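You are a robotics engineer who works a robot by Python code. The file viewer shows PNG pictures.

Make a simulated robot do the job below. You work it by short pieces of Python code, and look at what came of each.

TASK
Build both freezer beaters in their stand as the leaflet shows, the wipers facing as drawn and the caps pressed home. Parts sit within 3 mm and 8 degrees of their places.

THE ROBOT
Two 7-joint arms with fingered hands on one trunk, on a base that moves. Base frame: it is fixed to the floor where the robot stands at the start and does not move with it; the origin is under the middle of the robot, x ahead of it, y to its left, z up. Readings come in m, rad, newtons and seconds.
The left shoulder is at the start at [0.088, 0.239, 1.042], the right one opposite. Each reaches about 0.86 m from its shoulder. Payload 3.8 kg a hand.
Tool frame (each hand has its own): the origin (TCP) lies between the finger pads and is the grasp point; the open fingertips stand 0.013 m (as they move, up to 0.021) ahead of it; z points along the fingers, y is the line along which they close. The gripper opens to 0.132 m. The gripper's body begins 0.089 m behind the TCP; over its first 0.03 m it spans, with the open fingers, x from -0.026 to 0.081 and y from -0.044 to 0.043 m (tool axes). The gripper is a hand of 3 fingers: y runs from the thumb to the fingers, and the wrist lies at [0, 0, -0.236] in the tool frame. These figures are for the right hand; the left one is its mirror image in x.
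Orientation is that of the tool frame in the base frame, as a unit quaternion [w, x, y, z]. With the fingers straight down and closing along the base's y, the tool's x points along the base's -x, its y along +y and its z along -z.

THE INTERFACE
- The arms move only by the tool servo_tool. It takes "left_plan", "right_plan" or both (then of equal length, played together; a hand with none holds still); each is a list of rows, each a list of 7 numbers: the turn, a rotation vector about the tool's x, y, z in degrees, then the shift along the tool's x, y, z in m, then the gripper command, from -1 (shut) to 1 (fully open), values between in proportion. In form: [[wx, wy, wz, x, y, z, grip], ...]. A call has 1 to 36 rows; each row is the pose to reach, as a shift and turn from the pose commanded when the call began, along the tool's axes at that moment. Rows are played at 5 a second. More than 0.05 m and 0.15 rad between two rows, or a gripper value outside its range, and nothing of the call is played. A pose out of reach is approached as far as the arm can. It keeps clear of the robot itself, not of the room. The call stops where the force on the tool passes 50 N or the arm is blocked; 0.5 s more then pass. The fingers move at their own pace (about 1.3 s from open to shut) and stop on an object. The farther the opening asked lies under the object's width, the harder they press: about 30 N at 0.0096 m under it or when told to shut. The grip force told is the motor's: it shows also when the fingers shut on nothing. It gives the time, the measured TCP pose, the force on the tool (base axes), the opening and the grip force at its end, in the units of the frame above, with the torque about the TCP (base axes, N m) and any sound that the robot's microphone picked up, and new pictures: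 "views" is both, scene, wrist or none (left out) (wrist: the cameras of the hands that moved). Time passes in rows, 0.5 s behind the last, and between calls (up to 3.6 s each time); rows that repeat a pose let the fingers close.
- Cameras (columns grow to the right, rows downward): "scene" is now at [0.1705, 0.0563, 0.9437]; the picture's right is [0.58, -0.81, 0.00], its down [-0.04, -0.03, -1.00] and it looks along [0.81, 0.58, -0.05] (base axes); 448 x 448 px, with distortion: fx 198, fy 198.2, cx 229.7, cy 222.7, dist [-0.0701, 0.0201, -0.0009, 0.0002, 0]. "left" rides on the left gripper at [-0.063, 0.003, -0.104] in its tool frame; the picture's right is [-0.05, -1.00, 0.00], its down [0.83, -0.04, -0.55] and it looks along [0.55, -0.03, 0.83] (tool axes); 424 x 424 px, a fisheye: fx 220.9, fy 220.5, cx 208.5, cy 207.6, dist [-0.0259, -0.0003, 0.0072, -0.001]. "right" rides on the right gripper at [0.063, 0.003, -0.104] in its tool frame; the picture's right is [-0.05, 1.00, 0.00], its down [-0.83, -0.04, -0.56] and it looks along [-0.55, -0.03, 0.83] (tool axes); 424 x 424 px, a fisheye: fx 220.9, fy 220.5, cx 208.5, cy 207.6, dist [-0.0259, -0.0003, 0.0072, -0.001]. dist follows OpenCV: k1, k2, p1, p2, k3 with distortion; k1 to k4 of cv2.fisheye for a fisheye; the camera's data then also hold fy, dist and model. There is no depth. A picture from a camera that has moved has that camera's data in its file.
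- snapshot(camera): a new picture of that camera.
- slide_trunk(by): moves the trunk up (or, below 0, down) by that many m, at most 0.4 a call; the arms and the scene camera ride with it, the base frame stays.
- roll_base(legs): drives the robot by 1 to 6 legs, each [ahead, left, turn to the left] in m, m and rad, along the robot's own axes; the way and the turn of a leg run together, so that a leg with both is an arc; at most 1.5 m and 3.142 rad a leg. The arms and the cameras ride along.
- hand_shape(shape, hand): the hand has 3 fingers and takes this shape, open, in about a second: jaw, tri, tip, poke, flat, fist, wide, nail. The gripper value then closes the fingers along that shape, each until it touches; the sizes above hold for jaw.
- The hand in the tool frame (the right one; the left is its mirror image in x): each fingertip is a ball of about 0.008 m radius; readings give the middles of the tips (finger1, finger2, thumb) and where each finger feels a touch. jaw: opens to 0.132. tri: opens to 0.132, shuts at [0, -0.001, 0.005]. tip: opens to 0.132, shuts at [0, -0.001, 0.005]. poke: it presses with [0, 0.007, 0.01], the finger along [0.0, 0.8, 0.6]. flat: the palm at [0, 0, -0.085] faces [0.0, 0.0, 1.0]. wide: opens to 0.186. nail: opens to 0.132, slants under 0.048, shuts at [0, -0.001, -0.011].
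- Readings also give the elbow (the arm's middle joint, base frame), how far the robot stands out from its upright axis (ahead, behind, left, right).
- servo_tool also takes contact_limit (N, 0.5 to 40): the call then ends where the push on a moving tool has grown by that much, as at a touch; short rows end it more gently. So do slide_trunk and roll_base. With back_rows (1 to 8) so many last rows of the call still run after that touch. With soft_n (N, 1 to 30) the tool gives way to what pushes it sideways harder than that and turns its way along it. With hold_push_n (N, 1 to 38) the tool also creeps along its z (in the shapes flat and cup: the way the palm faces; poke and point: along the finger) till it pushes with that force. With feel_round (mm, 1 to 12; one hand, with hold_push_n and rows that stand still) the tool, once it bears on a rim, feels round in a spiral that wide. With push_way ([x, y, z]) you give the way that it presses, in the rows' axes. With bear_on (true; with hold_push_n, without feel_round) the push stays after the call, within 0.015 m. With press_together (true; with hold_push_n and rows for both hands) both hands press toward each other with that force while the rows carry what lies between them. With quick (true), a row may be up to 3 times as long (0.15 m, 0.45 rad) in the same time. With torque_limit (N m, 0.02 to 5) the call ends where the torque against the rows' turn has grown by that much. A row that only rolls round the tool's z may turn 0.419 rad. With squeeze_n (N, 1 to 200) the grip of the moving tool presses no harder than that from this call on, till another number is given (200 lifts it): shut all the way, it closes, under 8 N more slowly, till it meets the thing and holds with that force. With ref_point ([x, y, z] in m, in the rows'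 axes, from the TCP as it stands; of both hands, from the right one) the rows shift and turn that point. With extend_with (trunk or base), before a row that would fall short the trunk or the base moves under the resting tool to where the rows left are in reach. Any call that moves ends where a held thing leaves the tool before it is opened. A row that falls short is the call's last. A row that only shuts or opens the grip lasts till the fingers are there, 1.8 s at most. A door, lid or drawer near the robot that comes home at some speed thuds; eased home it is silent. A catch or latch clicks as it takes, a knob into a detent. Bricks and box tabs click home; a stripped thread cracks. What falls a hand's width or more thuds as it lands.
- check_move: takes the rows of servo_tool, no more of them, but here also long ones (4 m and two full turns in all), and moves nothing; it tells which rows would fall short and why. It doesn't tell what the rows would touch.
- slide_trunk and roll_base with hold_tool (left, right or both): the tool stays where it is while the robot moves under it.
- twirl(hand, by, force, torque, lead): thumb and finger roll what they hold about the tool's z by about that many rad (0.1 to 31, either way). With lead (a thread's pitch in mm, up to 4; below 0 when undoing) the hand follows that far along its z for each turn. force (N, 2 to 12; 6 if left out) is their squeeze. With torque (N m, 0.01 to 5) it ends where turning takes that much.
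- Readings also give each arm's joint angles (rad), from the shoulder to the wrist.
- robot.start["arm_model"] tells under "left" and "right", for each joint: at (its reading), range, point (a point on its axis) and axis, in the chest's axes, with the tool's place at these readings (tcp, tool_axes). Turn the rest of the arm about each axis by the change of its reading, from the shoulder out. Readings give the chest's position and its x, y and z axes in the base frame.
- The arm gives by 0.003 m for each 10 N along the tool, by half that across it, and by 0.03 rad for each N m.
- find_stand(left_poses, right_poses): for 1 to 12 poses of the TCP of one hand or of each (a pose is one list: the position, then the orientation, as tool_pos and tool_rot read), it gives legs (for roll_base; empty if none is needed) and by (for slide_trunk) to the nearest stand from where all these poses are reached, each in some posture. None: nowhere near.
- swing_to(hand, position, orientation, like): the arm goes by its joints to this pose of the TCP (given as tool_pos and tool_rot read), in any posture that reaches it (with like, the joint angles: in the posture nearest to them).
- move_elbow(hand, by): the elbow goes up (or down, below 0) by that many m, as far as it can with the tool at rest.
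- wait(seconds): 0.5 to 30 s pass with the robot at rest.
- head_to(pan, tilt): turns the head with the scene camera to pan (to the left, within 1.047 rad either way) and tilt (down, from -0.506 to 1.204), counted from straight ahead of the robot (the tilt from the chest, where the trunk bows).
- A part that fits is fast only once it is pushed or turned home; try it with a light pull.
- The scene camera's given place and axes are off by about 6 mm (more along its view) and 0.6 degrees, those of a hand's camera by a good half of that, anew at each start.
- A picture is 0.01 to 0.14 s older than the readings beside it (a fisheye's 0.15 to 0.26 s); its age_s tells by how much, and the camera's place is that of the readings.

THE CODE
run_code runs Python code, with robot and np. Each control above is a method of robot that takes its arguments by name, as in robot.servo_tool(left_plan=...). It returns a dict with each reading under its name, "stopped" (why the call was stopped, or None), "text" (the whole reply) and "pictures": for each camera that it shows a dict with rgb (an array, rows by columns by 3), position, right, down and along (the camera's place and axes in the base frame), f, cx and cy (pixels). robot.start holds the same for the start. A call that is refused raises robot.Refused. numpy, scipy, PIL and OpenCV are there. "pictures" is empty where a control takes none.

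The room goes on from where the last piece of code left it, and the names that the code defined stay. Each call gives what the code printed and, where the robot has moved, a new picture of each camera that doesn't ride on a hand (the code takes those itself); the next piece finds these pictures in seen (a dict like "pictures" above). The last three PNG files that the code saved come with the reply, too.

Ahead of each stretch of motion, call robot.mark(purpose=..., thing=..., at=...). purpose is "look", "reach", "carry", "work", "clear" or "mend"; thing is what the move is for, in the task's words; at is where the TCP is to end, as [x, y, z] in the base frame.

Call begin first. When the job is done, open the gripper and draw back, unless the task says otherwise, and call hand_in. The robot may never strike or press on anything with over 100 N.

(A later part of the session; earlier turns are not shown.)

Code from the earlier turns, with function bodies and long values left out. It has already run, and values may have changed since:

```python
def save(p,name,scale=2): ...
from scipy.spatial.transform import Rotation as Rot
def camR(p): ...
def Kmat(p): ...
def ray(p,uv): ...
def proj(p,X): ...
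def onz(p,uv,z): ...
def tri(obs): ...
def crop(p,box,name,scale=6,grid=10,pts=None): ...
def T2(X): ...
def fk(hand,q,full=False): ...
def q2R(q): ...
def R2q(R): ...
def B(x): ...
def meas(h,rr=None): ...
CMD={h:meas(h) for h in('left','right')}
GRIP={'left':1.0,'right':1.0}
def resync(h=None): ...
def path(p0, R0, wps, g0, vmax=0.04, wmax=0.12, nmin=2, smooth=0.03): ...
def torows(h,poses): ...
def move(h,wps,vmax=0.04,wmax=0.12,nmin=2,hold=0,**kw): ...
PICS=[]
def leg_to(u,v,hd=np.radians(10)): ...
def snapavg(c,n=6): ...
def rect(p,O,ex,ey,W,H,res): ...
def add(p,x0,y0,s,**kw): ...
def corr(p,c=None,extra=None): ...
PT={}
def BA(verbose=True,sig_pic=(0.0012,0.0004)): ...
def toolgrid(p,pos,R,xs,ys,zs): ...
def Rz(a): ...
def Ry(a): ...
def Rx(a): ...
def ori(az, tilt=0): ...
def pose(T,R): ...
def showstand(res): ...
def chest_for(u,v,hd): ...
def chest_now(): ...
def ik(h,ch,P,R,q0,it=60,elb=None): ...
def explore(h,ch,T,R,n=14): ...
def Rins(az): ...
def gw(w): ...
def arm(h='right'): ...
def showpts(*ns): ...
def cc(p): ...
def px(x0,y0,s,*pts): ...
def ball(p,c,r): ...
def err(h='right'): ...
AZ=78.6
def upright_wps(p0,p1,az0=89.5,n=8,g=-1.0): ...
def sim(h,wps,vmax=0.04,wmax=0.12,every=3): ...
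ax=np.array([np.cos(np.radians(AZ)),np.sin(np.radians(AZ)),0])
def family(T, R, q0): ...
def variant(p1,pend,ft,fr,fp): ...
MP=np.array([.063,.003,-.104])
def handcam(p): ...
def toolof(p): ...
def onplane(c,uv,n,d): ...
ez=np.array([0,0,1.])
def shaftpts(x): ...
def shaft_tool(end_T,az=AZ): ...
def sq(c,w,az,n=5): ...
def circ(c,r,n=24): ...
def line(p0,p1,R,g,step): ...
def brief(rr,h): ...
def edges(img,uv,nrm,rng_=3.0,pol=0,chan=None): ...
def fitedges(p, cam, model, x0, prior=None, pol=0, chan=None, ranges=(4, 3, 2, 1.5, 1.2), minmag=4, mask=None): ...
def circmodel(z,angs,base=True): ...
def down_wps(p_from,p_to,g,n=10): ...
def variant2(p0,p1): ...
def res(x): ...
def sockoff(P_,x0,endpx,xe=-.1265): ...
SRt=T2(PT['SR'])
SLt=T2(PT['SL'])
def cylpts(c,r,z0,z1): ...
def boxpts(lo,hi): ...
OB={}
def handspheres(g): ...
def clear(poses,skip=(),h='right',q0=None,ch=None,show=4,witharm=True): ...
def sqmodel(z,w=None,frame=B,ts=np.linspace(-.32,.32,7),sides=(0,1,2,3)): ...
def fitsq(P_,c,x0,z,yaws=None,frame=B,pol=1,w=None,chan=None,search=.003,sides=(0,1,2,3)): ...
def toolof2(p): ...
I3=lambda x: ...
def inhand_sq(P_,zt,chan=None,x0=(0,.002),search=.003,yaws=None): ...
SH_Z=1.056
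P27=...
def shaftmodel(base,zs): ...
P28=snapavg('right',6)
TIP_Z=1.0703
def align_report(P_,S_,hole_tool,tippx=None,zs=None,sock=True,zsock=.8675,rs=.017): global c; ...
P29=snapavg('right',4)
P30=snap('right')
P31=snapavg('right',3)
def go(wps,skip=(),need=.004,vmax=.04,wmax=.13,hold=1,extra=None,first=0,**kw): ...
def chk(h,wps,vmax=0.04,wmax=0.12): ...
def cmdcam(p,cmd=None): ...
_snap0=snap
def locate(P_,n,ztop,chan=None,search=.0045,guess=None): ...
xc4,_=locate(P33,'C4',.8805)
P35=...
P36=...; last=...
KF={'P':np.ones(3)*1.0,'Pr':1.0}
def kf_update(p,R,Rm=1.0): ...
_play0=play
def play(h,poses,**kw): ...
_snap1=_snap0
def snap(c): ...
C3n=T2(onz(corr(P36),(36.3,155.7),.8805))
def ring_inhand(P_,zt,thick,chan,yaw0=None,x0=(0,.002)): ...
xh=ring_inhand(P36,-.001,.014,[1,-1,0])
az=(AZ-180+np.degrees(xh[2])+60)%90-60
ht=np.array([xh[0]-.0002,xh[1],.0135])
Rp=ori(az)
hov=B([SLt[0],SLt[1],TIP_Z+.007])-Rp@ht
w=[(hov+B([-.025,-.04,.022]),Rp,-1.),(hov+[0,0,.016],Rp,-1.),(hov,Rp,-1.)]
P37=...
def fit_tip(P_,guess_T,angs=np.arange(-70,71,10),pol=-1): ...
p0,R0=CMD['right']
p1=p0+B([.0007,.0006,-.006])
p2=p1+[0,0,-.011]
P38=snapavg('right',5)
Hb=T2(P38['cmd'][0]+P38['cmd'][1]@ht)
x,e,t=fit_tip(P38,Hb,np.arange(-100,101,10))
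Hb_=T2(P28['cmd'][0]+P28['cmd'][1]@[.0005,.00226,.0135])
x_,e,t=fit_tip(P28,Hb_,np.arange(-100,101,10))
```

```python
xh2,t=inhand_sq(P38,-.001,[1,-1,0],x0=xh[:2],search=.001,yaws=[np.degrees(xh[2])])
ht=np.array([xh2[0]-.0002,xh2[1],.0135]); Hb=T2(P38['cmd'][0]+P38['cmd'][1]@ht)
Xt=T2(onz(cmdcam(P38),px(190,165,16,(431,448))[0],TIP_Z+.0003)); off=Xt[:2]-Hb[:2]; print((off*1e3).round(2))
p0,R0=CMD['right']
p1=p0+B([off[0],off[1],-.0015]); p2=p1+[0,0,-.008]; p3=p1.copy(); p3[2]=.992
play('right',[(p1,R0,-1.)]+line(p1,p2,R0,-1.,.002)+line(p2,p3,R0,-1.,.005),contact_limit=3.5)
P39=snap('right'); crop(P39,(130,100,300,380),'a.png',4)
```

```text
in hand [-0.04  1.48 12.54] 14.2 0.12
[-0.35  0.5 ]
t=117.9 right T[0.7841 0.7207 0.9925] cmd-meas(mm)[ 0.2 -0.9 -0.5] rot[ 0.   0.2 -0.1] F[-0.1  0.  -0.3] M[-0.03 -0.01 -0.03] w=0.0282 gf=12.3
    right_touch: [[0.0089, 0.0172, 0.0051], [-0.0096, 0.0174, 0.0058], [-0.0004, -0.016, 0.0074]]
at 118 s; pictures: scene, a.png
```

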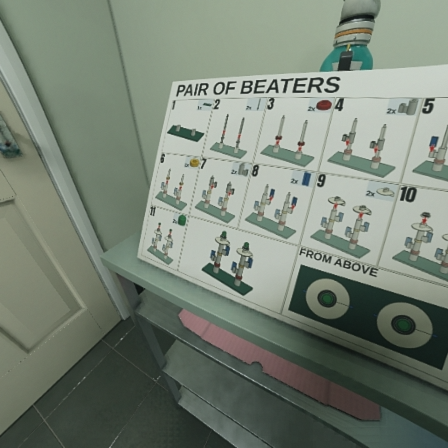

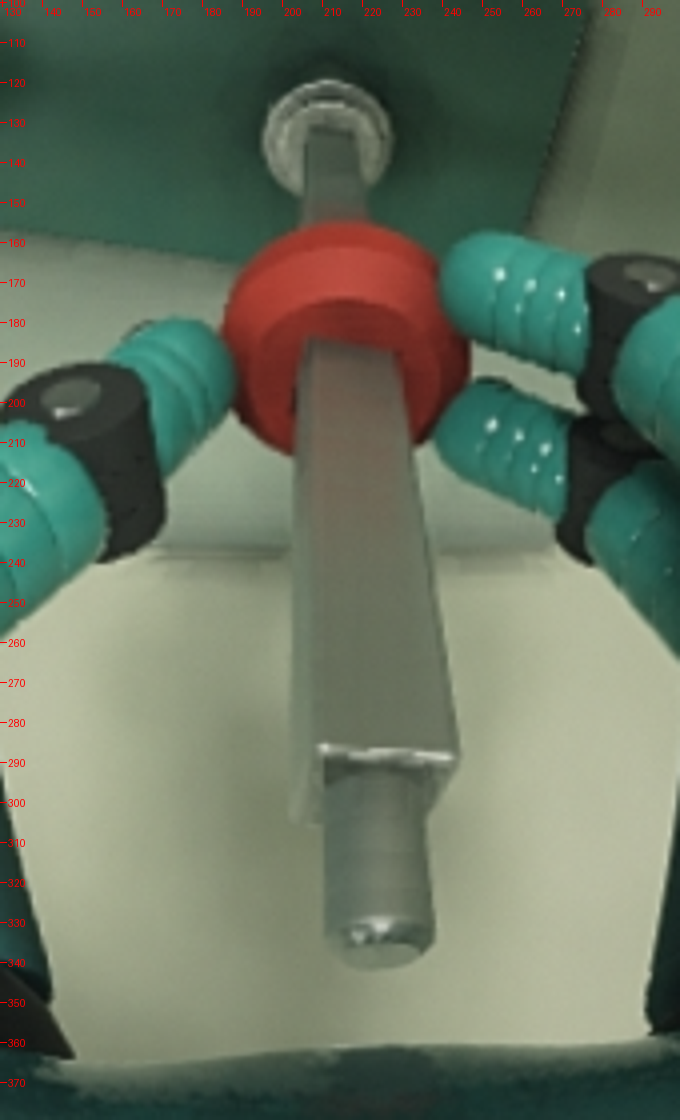

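```python
p0,R0=CMD['right']
robot.mark(purpose="clear",thing="red ring on the left shaft",at=list(p0+[0,0,.115]))
play('right',[(p0,R0,gw(.046))])
P40=snapavg('right',3); crop(P40,(160,100,270,200),'a.png',8)
OB['SL']=np.vstack([OB['SL'],cylpts(SLt,.017,.83,.887)])
def relsock(P_,R,ztcp,S_):
    c=cmdcam(P_,(np.r_[P_['position'][:2]-(R@MP)[:2],ztcp],R)); a0=np.degrees(np.arctan2(*(T2(c['position'])-S_)[1::-1]))
    xs,e,t=fitedges(P_,c,circmodel(.8675,a0+np.arange(-120,121,8)),[S_[0],S_[1],.017],pol=-1)
    return ((xs[:2]-T2(np.r_[P_['position'][:2]-(R@MP)[:2],0])[:2])*1e3).round(2)
Ra_=ori(41.3); print([relsock(P_,Ra_,z,SRt) for P_,z in((P27,1.1102),(P28,1.0742),(P29,1.0602),(P30,.9948))],'cmd steps (-1.7,-3.1),(1.1,.9),0')
print([relsock(P_,R0,z,SLt) for P_,z in((P37,1.0902),(P38,1.0732),(P39,.992))],'cmd steps (-.7,-.6),(.35,-.5)')
for P_,S_ in((P31,SRt),(P40,SLt)):
    c=corr(P_); a0=np.degrees(np.arctan2(*(T2(c['position'])-S_)[1::-1]))
    print([ (fitedges(P_,c,circmodel(z,a0+np.r_[np.arange(-130,-40,6),np.arange(45,135,6)]),[S_[0],S_[1],.017],pol=-1,chan=[1,-1,0])[0]*1e3).round(2) for z in(.8805,)])
c=corr(P39); h=handcam(P39); print((fitedges(P38,h,(lambda x:(np.array([x[0],x[1],.0055])+x[2]*np.c_[np.cos(an_),np.sin(an_),0*an_],np.c_[np.cos(an_),np.sin(an_),0*an_])) if (an_:=np.radians(np.r_[np.arange(-60,45,5),np.arange(150,240,5)])) is not None else None,[0,.0015,.017],chan=[1,-1,0])[0]*1e3).round(2))
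```

```text
t=119.1 right T[0.7839 0.7209 0.9928] cmd-meas(mm)[ 0.2 -0.9 -0.7] rot[ 0.   0.1 -0.1] F[ 1.1  0.1 -0.8] M[-0.01  0.   -0.04] w=0.0448 gf=0.1
    heard: thud
[array([-0.55,  3.97]), array([-4.1 , -0.19]), array([-2.68,  1.31]), array([-2.49,  0.91])] cmd steps (-1.7,-3.1),(1.1,.9),0
[array([0.2, 3. ]), array([-0.47,  1.75]), array([-0.12,  1.42])] cmd steps (-.7,-.6),(.35,-.5)
[array([758.01, 584.96,  18.31])]
[array([783.94, 721.65,  18.34])]
[ 1.44  1.82 18.92]
at 119 s; pictures: scene, a.png
```

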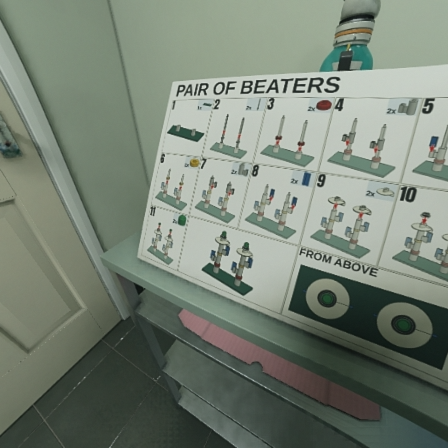

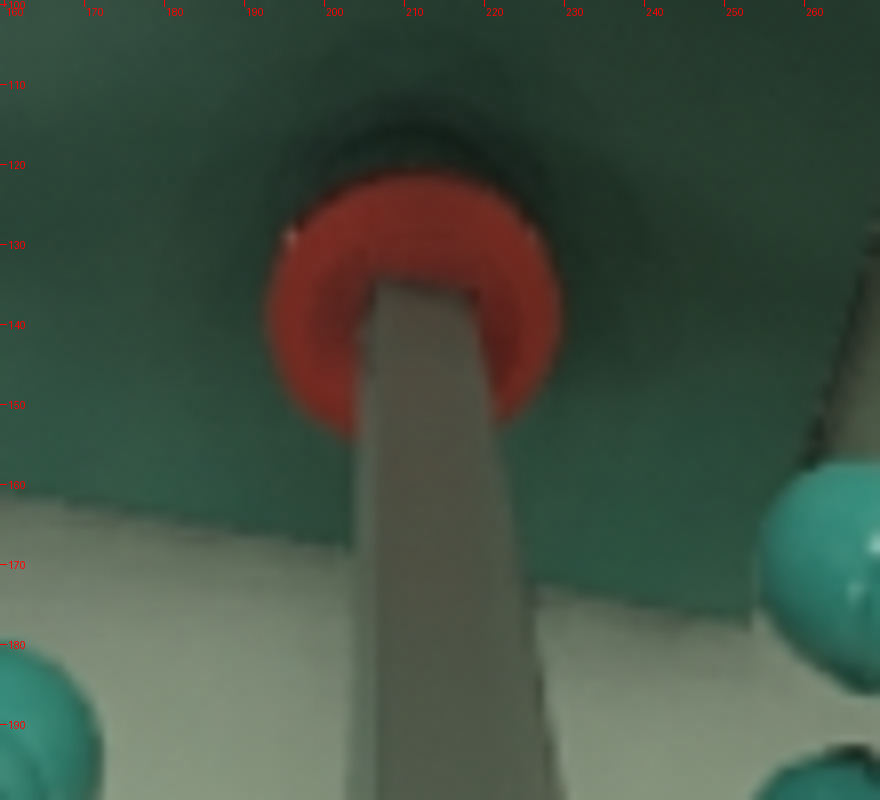

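```python
def retreat(z=1.10,dx=.02,g=None):
    p0,R0=CMD['right']; g=GRIP['right'] if g is None else g
    p1=p0+R0@[dx,0,0]; p1[2]=z
    return [(p1,R0,g)]
C4t=np.array([xc4[0],xc4[1],.8805]); g=gw(.040); Rq=ori(19.4); hv=B([C4t[0],C4t[1],.918])-Rq@[0,.002,0]
robot.mark(purpose="reach",thing="first lower carrier",at=list(hv-[0,0,.043]))
w=retreat(1.095,.03)+[(B([.70,.58,1.11]),ori(6),g),(B([.76,.25,1.0]),ori(15),g),(hv+[0,0,.025],Rq,g),(hv,Rq,g)]
if go(w,extra=[(hv-[0,0,.043],Rq,g)],need=.002):
    P41=snapavg('right',5); x,t=locate(P41,'C4',.8805,guess=C4t)
    crop(P41,(60,40,380,290),'a.png',4,20,pts=t)
```

```text
clearance [('C4', 7, 23), ('SL', 13, 1), ('SR', 32, 5), ('rim', 45, 23)] of 24 qend [ 0.63  1.67 -1.78  0.49  2.86 -1.21 -2.43] elbow [0.56 0.23 1.19] margin 0.0 ikfail []
check: 24 every row is in reach
t=123.9 right T[0.8068 0.0837 0.9197] cmd-meas(mm)[ 1.  -0.6 -1.7] rot[ 0.  -0.1  0.1] F[ 0.5  0.8 -0.5] M[-0.01  0.    0.02] w=0.0406 gf=0.1
q [0.82, 1.773, -1.909, 0.576, 2.812, -1.246, -2.41] elbow [0.558 0.229 1.224] chest [0.108 0.575 1.18 ]
C4 [804.9  85.7] yaw 20.0 w 11.9 e 0.1
at 124 s; pictures: scene, a.png
```

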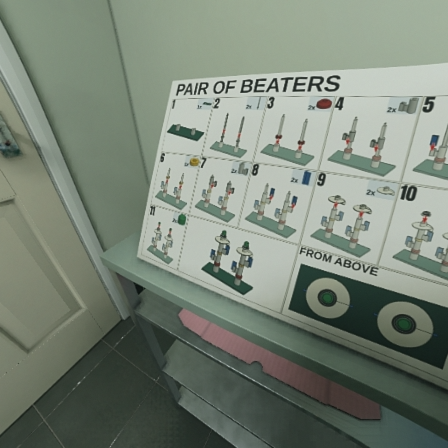

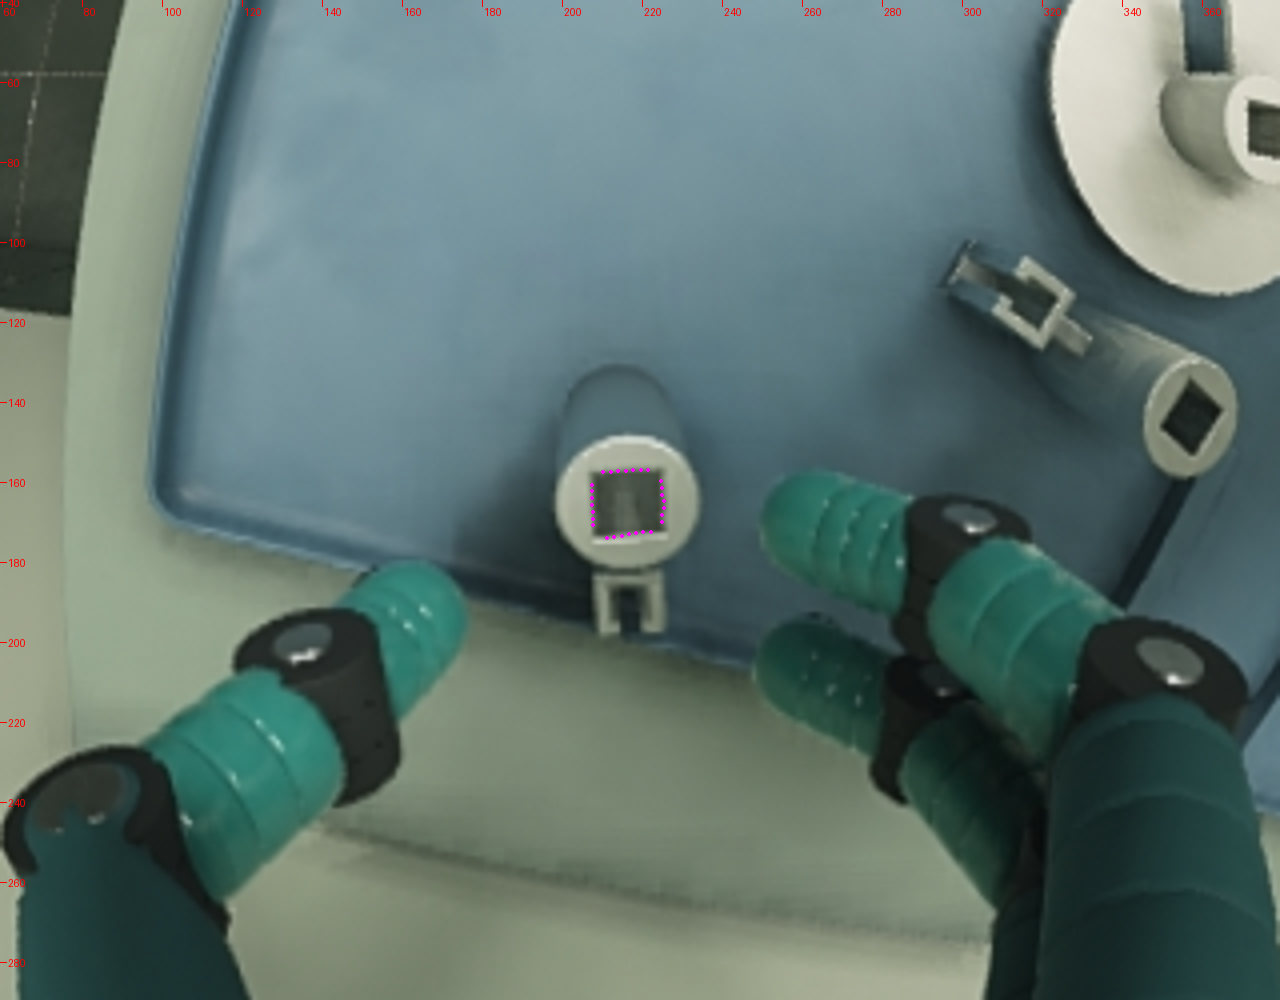

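```python
c=cmdcam(P41); xo,e,t=fitedges(P41,c,circmodel(.8805,np.arange(0,360,8)),[x[0],x[1],.0125],pol=-1); print(xo*1e3,e)
p0,R0=CMD['right']; p1=B([xo[0]+.0003,xo[1],.875])-R0@[0,.002,0]
move('right',[(p1+[0,0,.02],R0,g),(p1,R0,g)],0.018)
P42=snap('right')
play('right',[(CMD['right'][0],CMD['right'][1],-1.)],squeeze_n=22)
P43=snapavg('right',4); crop(P43,(160,120,280,240),'a.png',9); crop(P42,(160,120,280,240),'b.png',9)
```

```text
[804.97108276  85.84732772  12.39457108] 0.1673145055462939
t=125.1 right T[0.8041 0.0847 0.8762] cmd-meas(mm)[ 1.8 -0.7 -1.2] rot[-0.  -0.1  0.2] F[ 0.5  0.8 -0.3] M[ 0.    0.   -0.02] w=0.0407 gf=0.1
t=126.6 right T[0.8042 0.0848 0.8758] cmd-meas(mm)[ 1.3 -0.8 -0.5] rot[ 0.1 -0.1  0.2] F[-0.2  0.7  0. ] M[ 0.   -0.03 -0.01] w=0.0169 gf=16.1
    right_touch: [[0.0072, 0.0095, 0.0048], [-0.0091, 0.0138, 0.005], [-0.0013, -0.0094, 0.0035]]
at 127 s; pictures: scene, a.png, b.png
```

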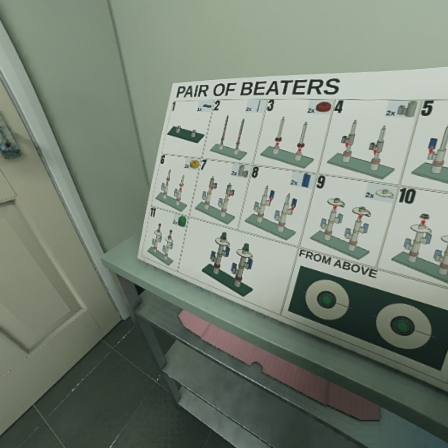

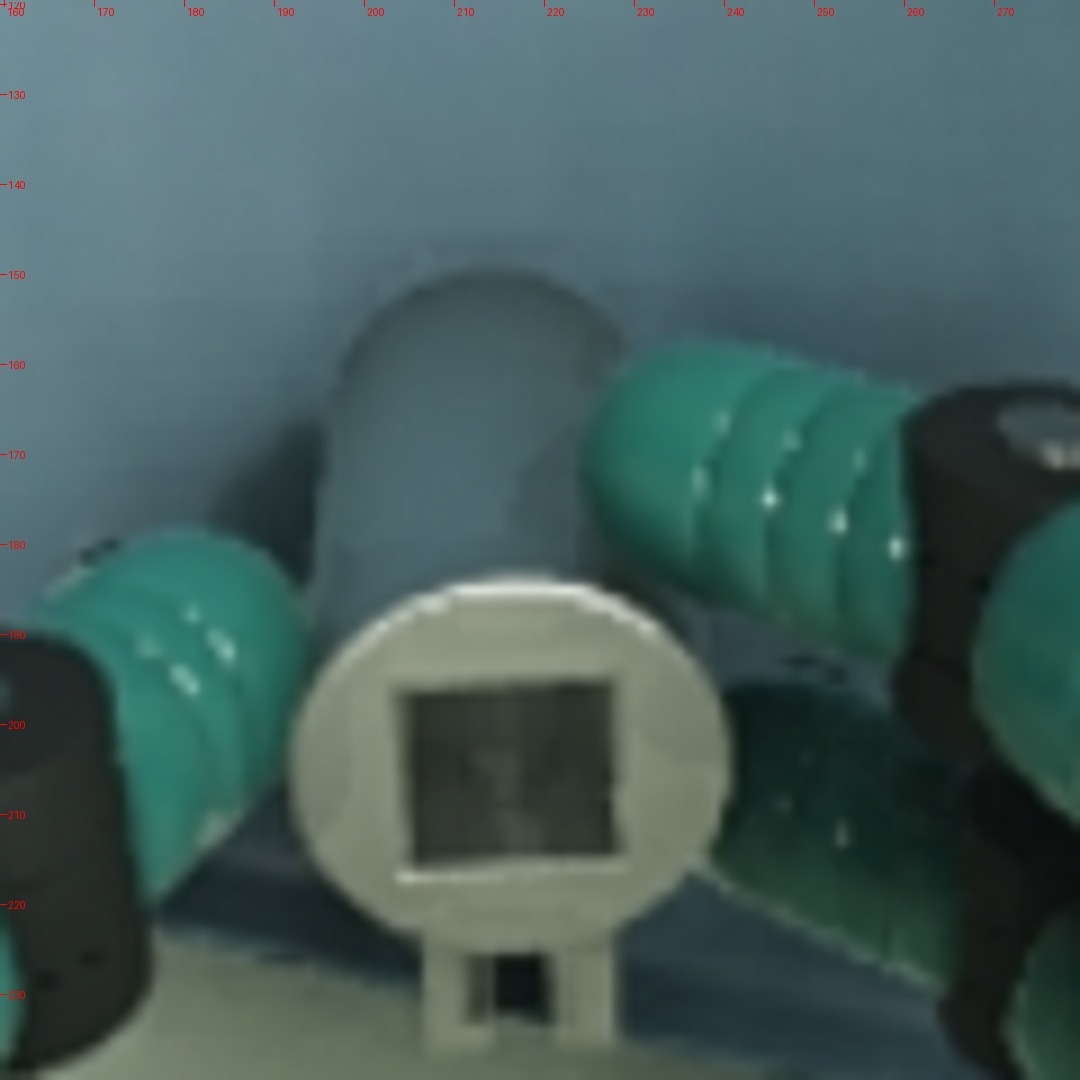

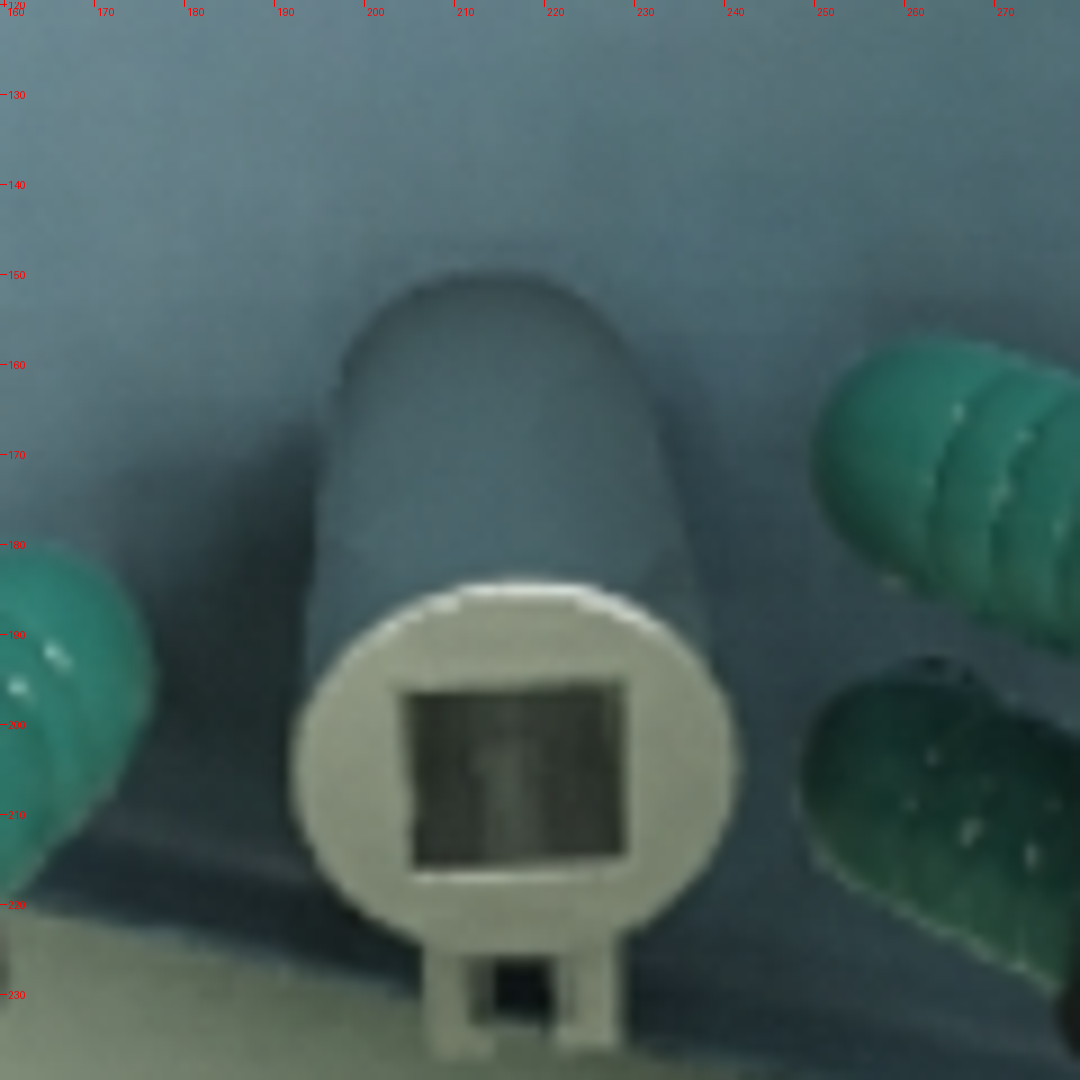

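```python
def cylmodel(hc,R=None,H=None,top=np.arange(-140,141,8),bot=np.arange(-70,71,7),sil=np.linspace(.45,.9,6),silsides=(1,-1),sqw=None):
    # x: top centre xyz, tilt about x, tilt about y, R, H, yaw
    def parts(x):
        Rr=Rot.from_rotvec([x[3],x[4],0]).as_matrix(); r_=x[5]; h_=x[6]; P=[];N=[];Tn=[]
        for angs,z in((top,0),(bot,h_)):
            a=np.radians(angs); n=np.c_[np.cos(a),np.sin(a),0*a]; P.append(n*r_+[0,0,z]); N.append(n); Tn.append(np.cross(n,ez))
        dd=np.linalg.norm(hc['position'][:2]-x[:2]); a0=np.arctan2(*(hc['position'][:2]-x[:2])[::-1]); da=np.arccos(r_/dd)
        for sg in silsides:
            n=np.array([np.cos(a0+sg*da),np.sin(a0+sg*da),0]); P.append(n*r_+np.outer(sil*h_,ez)); N.append(np.tile(n,(len(sil),1))); Tn.append(np.tile(ez,(len(sil),1)))
        return x[:3]+np.vstack(P)@Rr.T,np.vstack(N)@Rr.T,np.vstack(Tn)@Rr.T
    m=lambda x: parts(x)[:2]; m.tan=lambda x: parts(x)[2]; return m
hc=handcam(P42)
for P_ in(P42,P43):
    m=cylmodel(hc,silsides=(-1,),bot=np.arange(-70,55,7))
    x,e,t=fitedges(P_,hc,m,[-.003,.0025,-.005,0,0,.0125,.055],prior=[.005,.005,.0007,.002,.002,.001,.005],minmag=1.5); print((x*1e3).round(2),round(e,2))
    xq,_=inhand_sq(P_,x[2],None,x0=x[:2],search=.001,yaws=[0])
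crop(P43,(160,120,280,240),'a.png',9,pts=t)
hc41=handcam(P41); x,e,t=fitedges(P41,hc41,cylmodel(hc41,silsides=(-1,1),bot=np.arange(-70,70,7)),[-.002,.0025,.038,0,0,.0125,.055],prior=[.005,.005,.005,.001,.001,.0001,.0005],minmag=1.5); print((x*1e3).round(2),round(e,2))
```

```text
[-3.91  1.79 -5.04  1.24 -0.39 13.1  54.33] 0.1
in hand [-3.99  1.96 12.65] -0.5 0.14
[-3.7   1.55 -5.03 -0.47 -0.58 12.97 54.41] 0.1
in hand [-3.52  1.43 12.23] -2.0 0.15
[ 0.44  3.37 40.08  0.24 -0.32 12.54 53.15] 0.09
at 127 s; pictures: a.png
```

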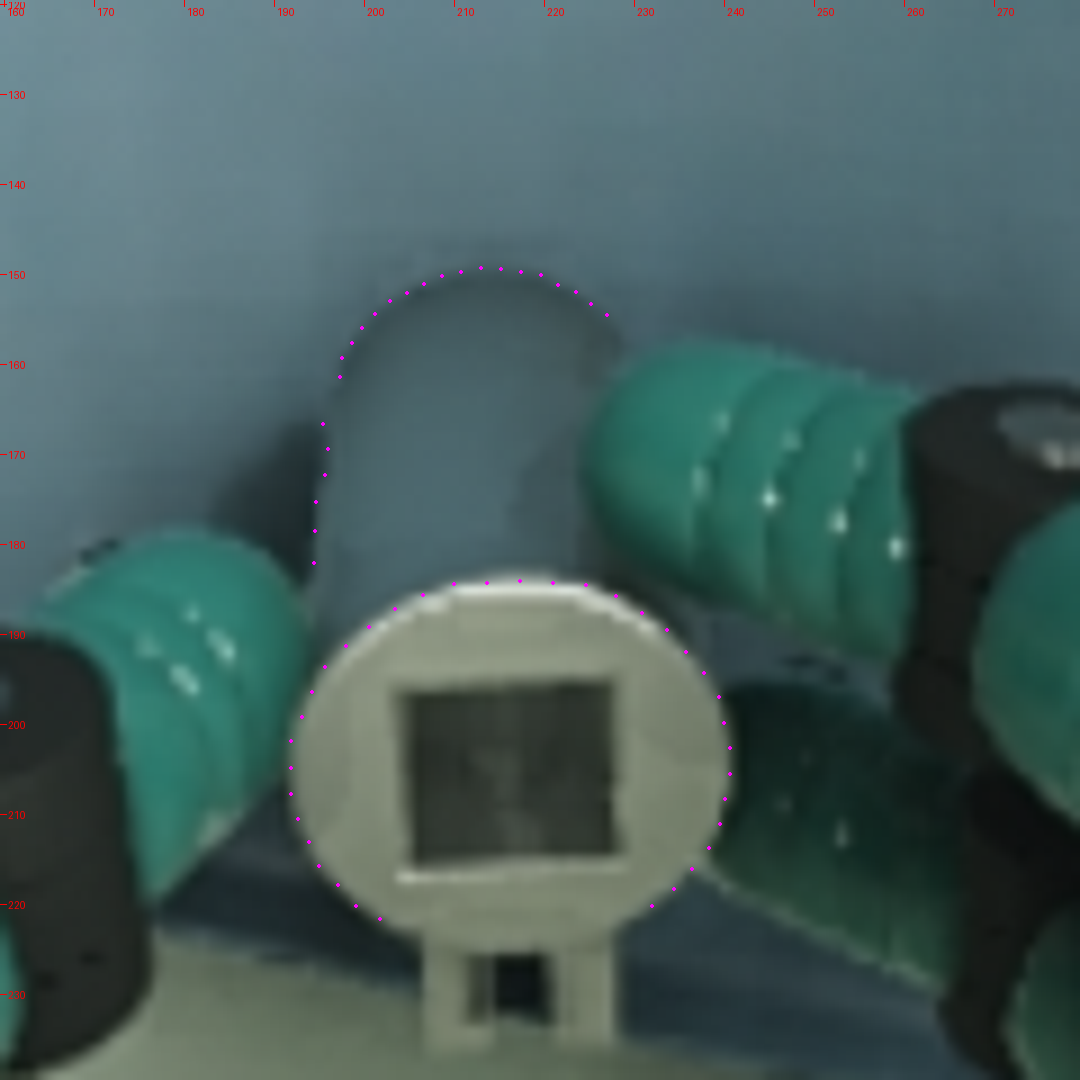

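```python
Pt=snap('right'); x,e,t=fitedges(Pt,hc,cylmodel(hc,silsides=(-1,),bot=np.arange(-70,55,7)),[-.0037,.0016,-.005,0,0,.013,.0544],prior=[.005,.005,.0007,.002,.002,.001,.005],minmag=1.5); print((x*1e3).round(2),round(e,2))
p0,R0=CMD['right']
robot.mark(purpose="mend",thing="grip on the first lower carrier",at=list(p0+R0@[x[0],0,0]))
play('right',[(p0,R0,gw(.032))])
p0,R0=CMD['right']; p1=p0+R0@[x[0]+.0002,x[1]-.0018,0]
play('right',[((p0+p1)/2,R0,gw(.032)),(p1,R0,gw(.032)),(p1,R0,gw(.032)),(p1,R0,-1.)],squeeze_n=22)
import time
fr=[]
for i in range(6):
    t0=time.time(); q=robot.snapshot(camera='right')['pictures']['right']; fr.append(q); print(i,q['age_s'],q['position'],round(time.time()-t0,2),np.abs(q['rgb'].astype(float)-fr[max(i-1,0)]['rgb']).mean().round(2))
P44=snapavg('right',3); x,e,t=fitedges(P44,hc,cylmodel(hc,silsides=(-1,),bot=np.arange(-70,55,7)),[0,.0016,-.005,0,0,.013,.0544],prior=[.005,.005,.0007,.002,.002,.001,.005],minmag=1.5); print((x*1e3).round(2),round(e,2))
crop(P44,(160,120,280,240),'a.png',9,pts=t)
```

```text
[-3.72  1.55 -5.   -0.52 -0.55 12.98 54.25] 0.08
t=127.7 right T[0.8045 0.085  0.8762] cmd-meas(mm)[ 0.6 -0.9 -0.8] rot[0.  0.  0.1] F[-0.2 -0.3 -0.9] M[-0.03  0.01  0.03] w=0.0323 gf=0.0
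t=129.6 right T[0.8087 0.0857 0.8755] cmd-meas(mm)[-0.3 -0.5 -0. ] rot[-0.1 -0.1  0.1] F[ 0.3  1.3 -0.6] M[ 0.01 -0.    0.02] w=0.0189 gf=22.0
    right_touch: [[0.0087, 0.0131, 0.0051], [-0.0086, 0.0123, 0.0046], [0.0017, -0.0099, 0.0034]]
0 0.196 [0.7254 0.1967 0.9799] 1.34 0.0
1 0.196 [0.7254 0.1967 0.9799] 0.51 5.45
2 0.196 [0.7254 0.1967 0.9799] 0.39 2.85
3 0.196 [0.7254 0.1967 0.9799] 0.36 4.23
4 0.196 [0.7254 0.1967 0.9799] 0.32 6.82
5 0.196 [0.7254 0.1967 0.9799] 0.4 11.94
[ 0.96  2.94 -5.    6.38 -0.46 13.01 54.86] 0.09
at 130 s; pictures: scene, a.png
```

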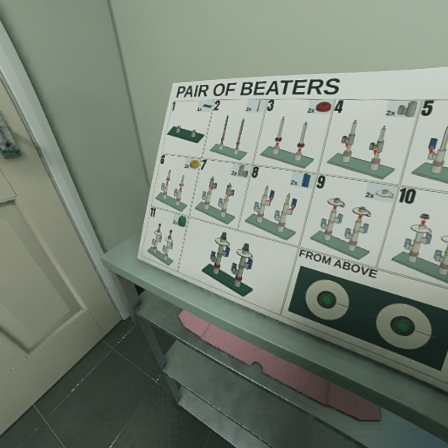

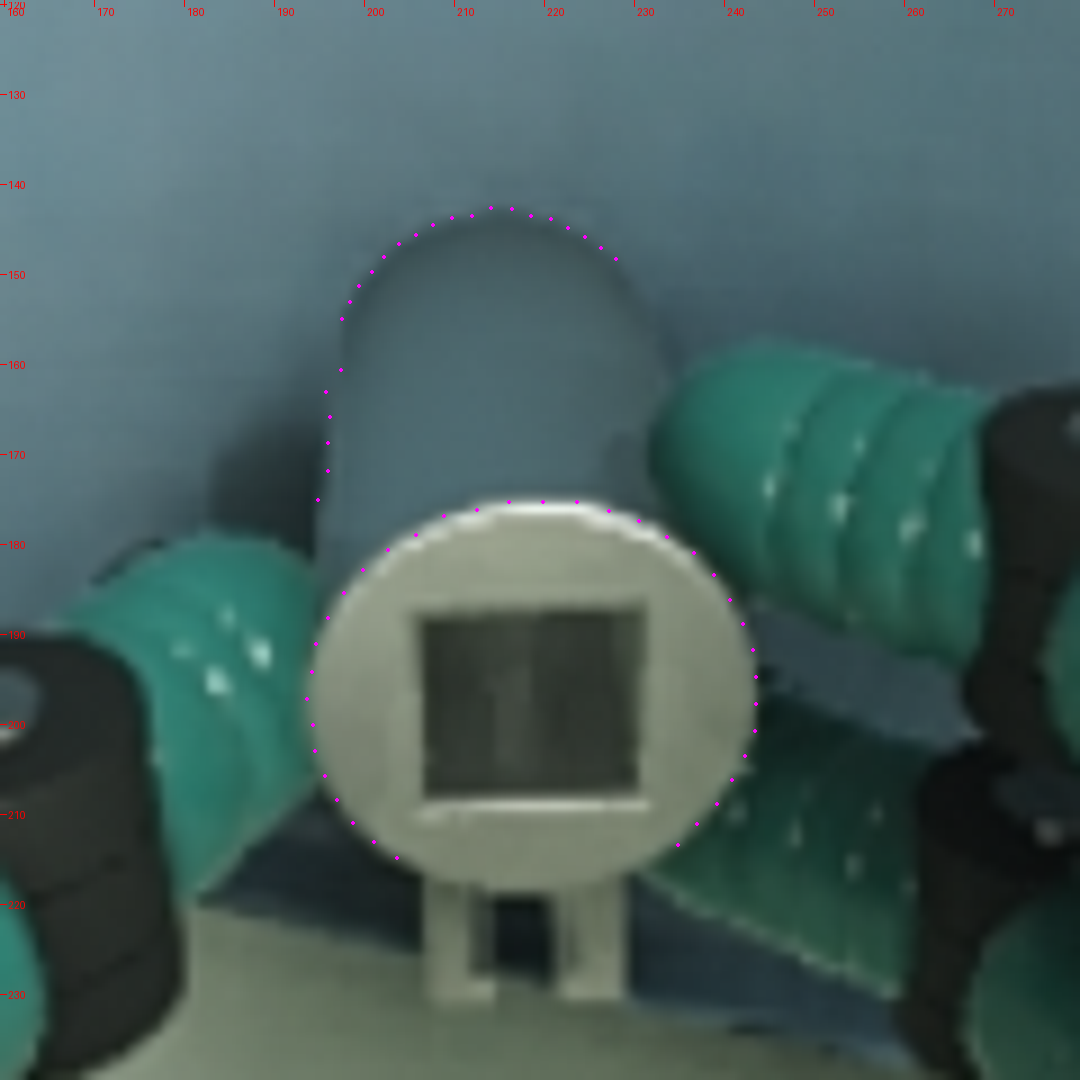

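```python
OB.pop('C4'); p0,R0=CMD['right']
CX=x.copy(); Rp=ori(AZ)
def held_bottom(cx): return cx[:3]+Rot.from_rotvec([cx[3],cx[4],0]).as_matrix()@[0,0,cx[6]]
pre=B([SRt[0],SRt[1],TIP_Z+.009])-Rp@(held_bottom(CX)-[0,.021,0])
robot.mark(purpose="carry",thing="lower carrier onto the right shaft",at=list(B([SRt[0],SRt[1],.993])))
w=[(p0+[0,0,.03],R0,-1.),(p0+B([-.02,.04,.10]),ori(25),-1.),(B([.72,.45,1.135]),ori(68),-1.),(pre+B([-.01,-.02,.004]),Rp,-1.),(pre,Rp,-1.)]
if go(w,hold=3,first=2):
    P45=snapavg('right',5); crop(P45,(160,100,270,230),'a.png',9,10)
```

```text
clearance [('SR', 44, 15), ('C3', 89, 0), ('rim', 113, 0), ('leaflet', 119, 13)] of 16 qend [ 1.3   1.43 -0.65  1.5   1.66 -2.01 -1.75] elbow [0.61 0.35 1.24] margin 0.0 ikfail []
check: 18 every row is in reach
t=134.0 right T[0.738  0.5886 1.1306] cmd-meas(mm)[-0.  -0.4 -1.4] rot[ 0.   0.  -0.1] F[ 0.3 -0.2 -2.8] M[-0.02 -0.01  0.  ] w=0.0189 gf=22.0
    right_touch: [[0.0092, 0.0133, 0.0048], [-0.0081, 0.0121, 0.0051], [0.0001, -0.0095, 0.0029]]
q [1.36, 1.47, -0.749, 1.506, 1.7, -1.963, -1.752] elbow [0.609 0.343 1.247] chest [0.106 0.573 1.181]
at 134 s; pictures: scene, a.png
```

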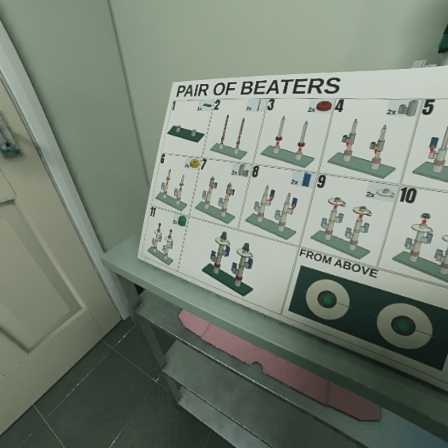

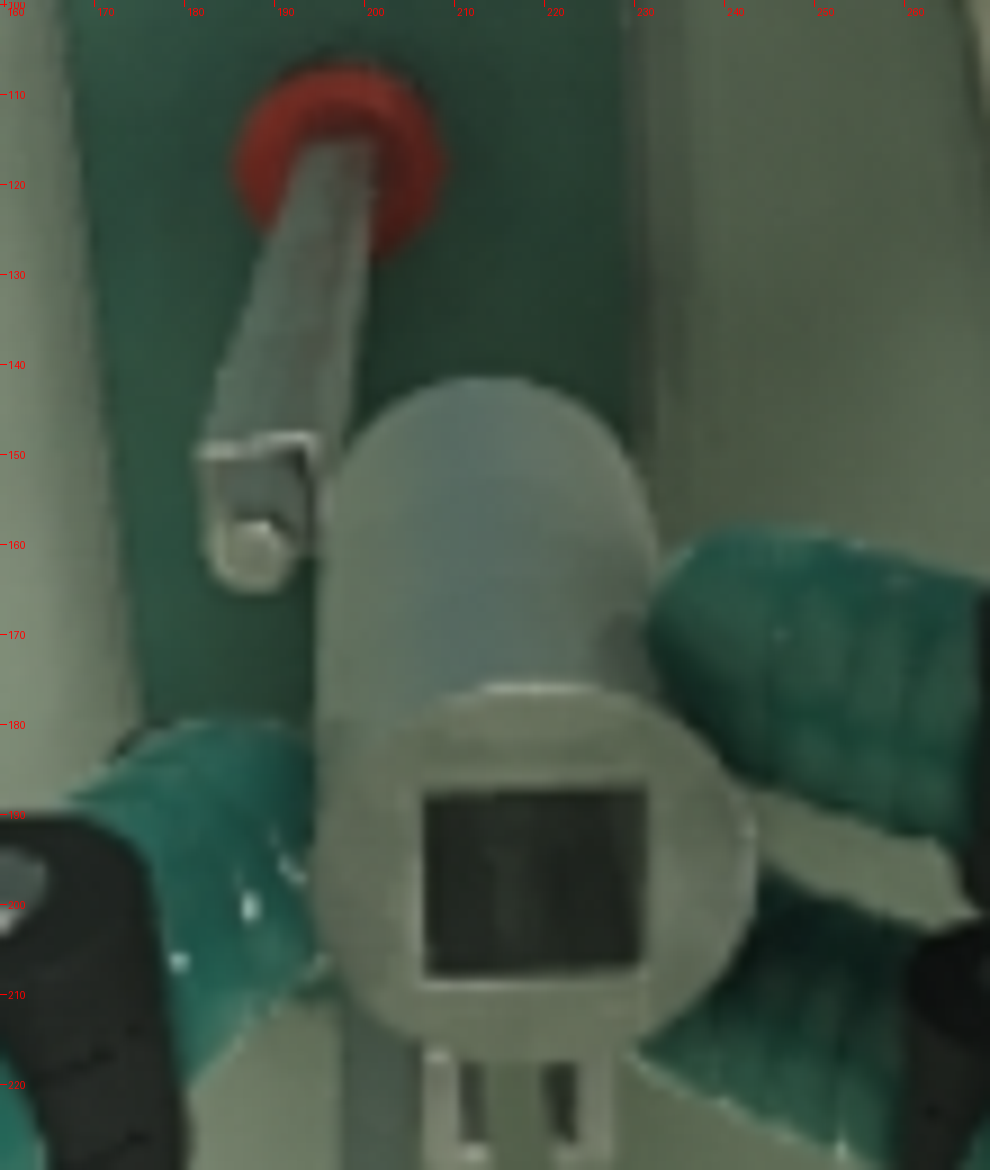

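```python
def fit_sleeve(P_,x0,sil=(-1,1),bot=np.arange(-75,76,6),top=np.arange(-140,141,8),zs=.0002):
    hc=handcam(P_); x0=np.array(x0); x0[5:7]=[.013,.0546]
    x,e,t=fitedges(P_,hc,cylmodel(hc,silsides=sil,bot=bot,top=top,sil=np.linspace(.62,.92,6)),x0,prior=[.003,.003,zs,.05,.05,.0001,.0001],minmag=1.5,ranges=(3,2,1.5,1.2))
    print('sleeve top',(x[:3]*1e3).round(2),'tilt',np.degrees(x[3:5]).round(2),'R,H',(x[5:]*1e3).round(2),'bottom',(held_bottom(x)*1e3).round(2),round(e,2)); return x,t
def topmodel(c):
    # shaft top: shoulder's near and left edges, tip's far arc
    def parts(x):
        a0=np.arctan2(*(x[:2]-T2(c['position'])[:2])[::-1]); a=a0+np.radians(np.arange(-70,71,14)); n=np.c_[np.cos(a),np.sin(a),0*a]
        P=[np.array([x[0],x[1],1.0700])+n*.0036]; N=[n]; Tn=[np.cross(n,ez)]
        return B(np.vstack(P)),B(np.vstack(N)),B(np.vstack(Tn))
    m=lambda x: parts(x)[:2]; m.tan=lambda x: parts(x)[2]; return m
CX,t1=fit_sleeve(P45,CX); xq,t2=inhand_sq(P45,CX[2],None,x0=CX[:2],search=.001,yaws=[0])
c=cmdcam(P45); pt,Rt=P45['cmd']
x,e,t3=fitedges(P45,c,topmodel(c),SRt[:2],pol=-1,ranges=(4,2,1.5,1.2)); print('tip',x*1e3,e)
for n,uv,z in[('tiptop',(254,556),1.0708),('near edge',(258,440),1.056)]: print(n,T2(onz(c,px(160,100,9,uv)[0],z)).round(4))
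X=T2(onz(c,px(160,100,9,(197,449),(320,434)),1.056)); d=X[1]-X[0]; print('edge',np.linalg.norm(d),np.degrees(np.arctan2(d[1],d[0])),(X.mean(0)+.006*ax).round(4))
xs,e,t4=fitedges(P45,c,circmodel(.8805,258+np.arange(-130,131,8)),[SRt[0],SRt[1],.0183],pol=-1,chan=[1,-1,0]); print('red',xs*1e3,e)
xe,e,t5=fitedges(P45,c,shaftmodel(xs,np.linspace(.95,1.045,20)),[xs[0],xs[1],np.radians(AZ),.0113],prior=[.002,.002,.02,.0005],pol=-1,minmag=2); print('edges',xe*1e3,e)
crop(P45,(170,100,250,225),'a.png',10,10,pts=np.vstack([t1,t2,t3,t4,t5]))
print('bottom',T2(pt+Rt@held_bottom(CX)).round(4))
```

```text
sleeve top [ 1.11  2.98 -4.98] tilt [1.57 1.3 ] R,H [13.05 54.58] bottom [ 2.35  1.48 49.57] 0.16
in hand [ 1.01  3.06 12.71] 2.5 0.07
tip [756.76142428 587.18202841] 0.06724105072145052
tiptop [0.7565 0.587  1.0708]
near edge [0.7556 0.5812 1.056 ]
edge 0.011527538466397022 171.90240930954664 [0.7568 0.5872 1.056 ]
red [756.87160438 586.31501971  18.27040985] 0.07844405191867618
edges [ 756.43300056  586.56864167 1376.02541105   11.57530427] 0.20470593919171173
bottom [0.7361 0.5862 1.0798]
at 134 s; pictures: a.png
```

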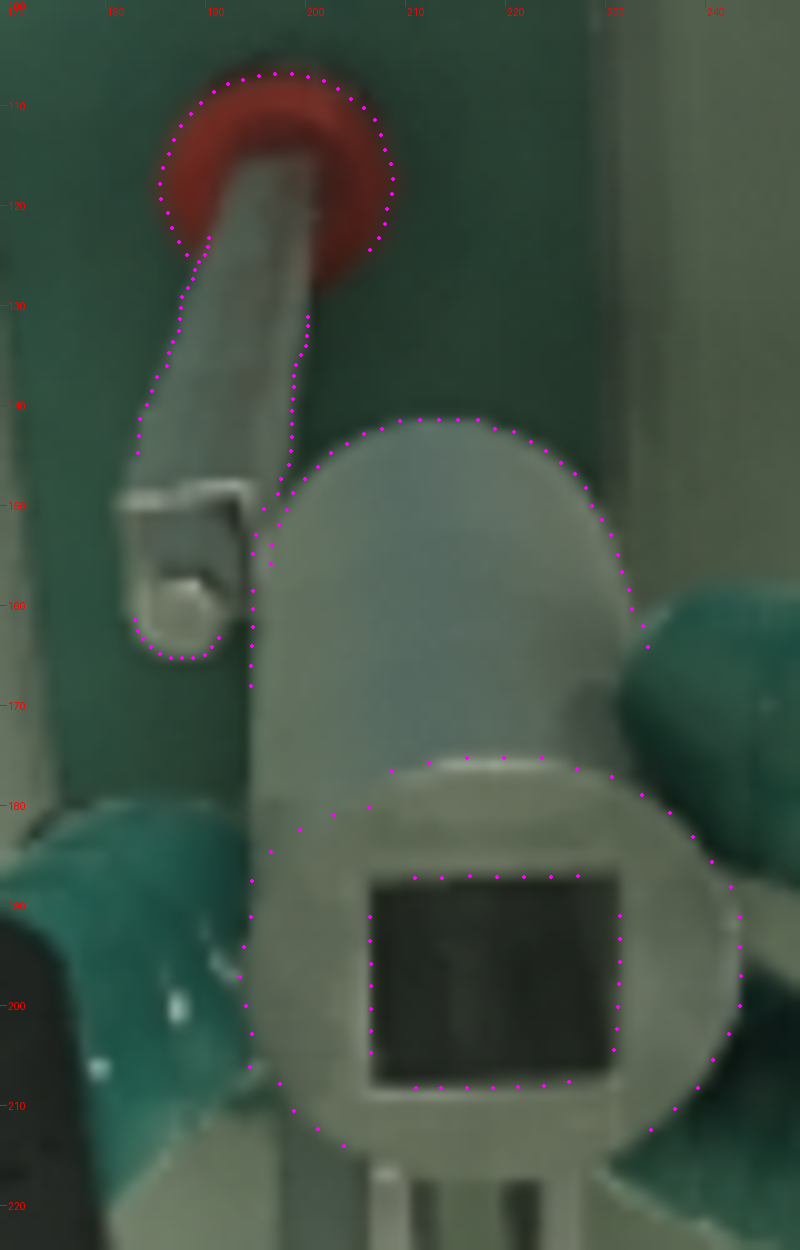

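```python
def part_pose(target_T,ref_tool,tilt,yaw,az):
    Rpart=Rot.from_rotvec([tilt[0],tilt[1],0]).as_matrix()@Rot.from_rotvec([0,0,yaw]).as_matrix()
    R=ori(az)@Rpart.T; return B(target_T)-R@ref_tool,R
TOP=np.array([.7567,.5871]); dred=TOP-xs[:2]
bt=held_bottom(CX); pA,RA=part_pose([*TOP,TIP_Z+.007],bt,CX[3:5],xq[2],79.0); pB,_=part_pose([*TOP,SH_Z+.004],bt,CX[3:5],xq[2],79.0)
move('right',[(pA,RA,-1.),(pB,RA,-1.)],0.008,0.03,hold=3)
def sleeve_check(P_,S_,CX0,dred,zred=.8805,rred=.0183,chan=[1,-1,0],zs=np.linspace(.93,1.01,20)):
    global c
    cx,t1=fit_sleeve(P_,CX0); c=cmdcam(P_); pt,Rt=P_['cmd']; Hb=T2(pt+Rt@held_bottom(cx))
    a0=np.degrees(np.arctan2(*(T2(c['position'])-S_)[1::-1]))
    xs,e,t4=fitedges(P_,c,circmodel(zred,a0+np.arange(-130,131,8)),[Hb[0],Hb[1],rred],pol=-1,chan=chan); o1=xs[:2]+dred-Hb[:2]
    xe,e2,t5=fitedges(P_,c,shaftmodel(xs,zs),[*(xs[:2]+dred),np.radians(AZ),.0116],prior=[.002,.002,.02,.0005],pol=-1,minmag=2); o2=xe[:2]-Hb[:2]
    tx=T2(Rt[:,0])[:2]; ty=T2(Rt[:,1])[:2]
    print('bottom',Hb.round(4),'ring',(xs*1e3).round(2),round(e,2),'tool-x,y off: ring',round(o1@tx*1e3,2),round(o1@ty*1e3,2),'edges y',round(o2@ty*1e3,2),round(e2,2),'axis',np.degrees(T2(Rt@Rot.from_rotvec([cx[3],cx[4],0]).as_matrix()[:,2])[:2]).round(2))
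    return cx,(o1@tx)*tx+(o2@ty)*ty,np.vstack([t1,t4,t5])
P46=snapavg('right',5); CX2,off,t=sleeve_check(P46,SRt,CX,dred)
crop(P46,(175,100,255,225),'a.png',10,10,pts=t)
```

```text
t=136.1 right T[0.7598 0.5877 1.1091] cmd-meas(mm)[-0.1  0.2  0.5] rot[ 0.2 -0.1  0. ] F[-0.1  0.  -2.5] M[-0.01  0.01  0.01] w=0.0189 gf=22.3
    right_touch: [[0.0093, 0.013, 0.005], [-0.0076, 0.0119, 0.0048], [0.0005, -0.0093, 0.0033]]
sleeve top [ 1.07  2.87 -4.99] tilt [1.31 1.49] R,H [13.05 54.6 ] bottom [ 2.49  1.62 49.57] 0.1
bottom [0.7565 0.5868 1.0599] ring [756.78 585.77  18.28] 0.05 tool-x,y off: ring 0.22 -0.15 edges y 0.18 0.15 axis [-0.32 -0.17]
at 136 s; pictures: scene, a.png
```

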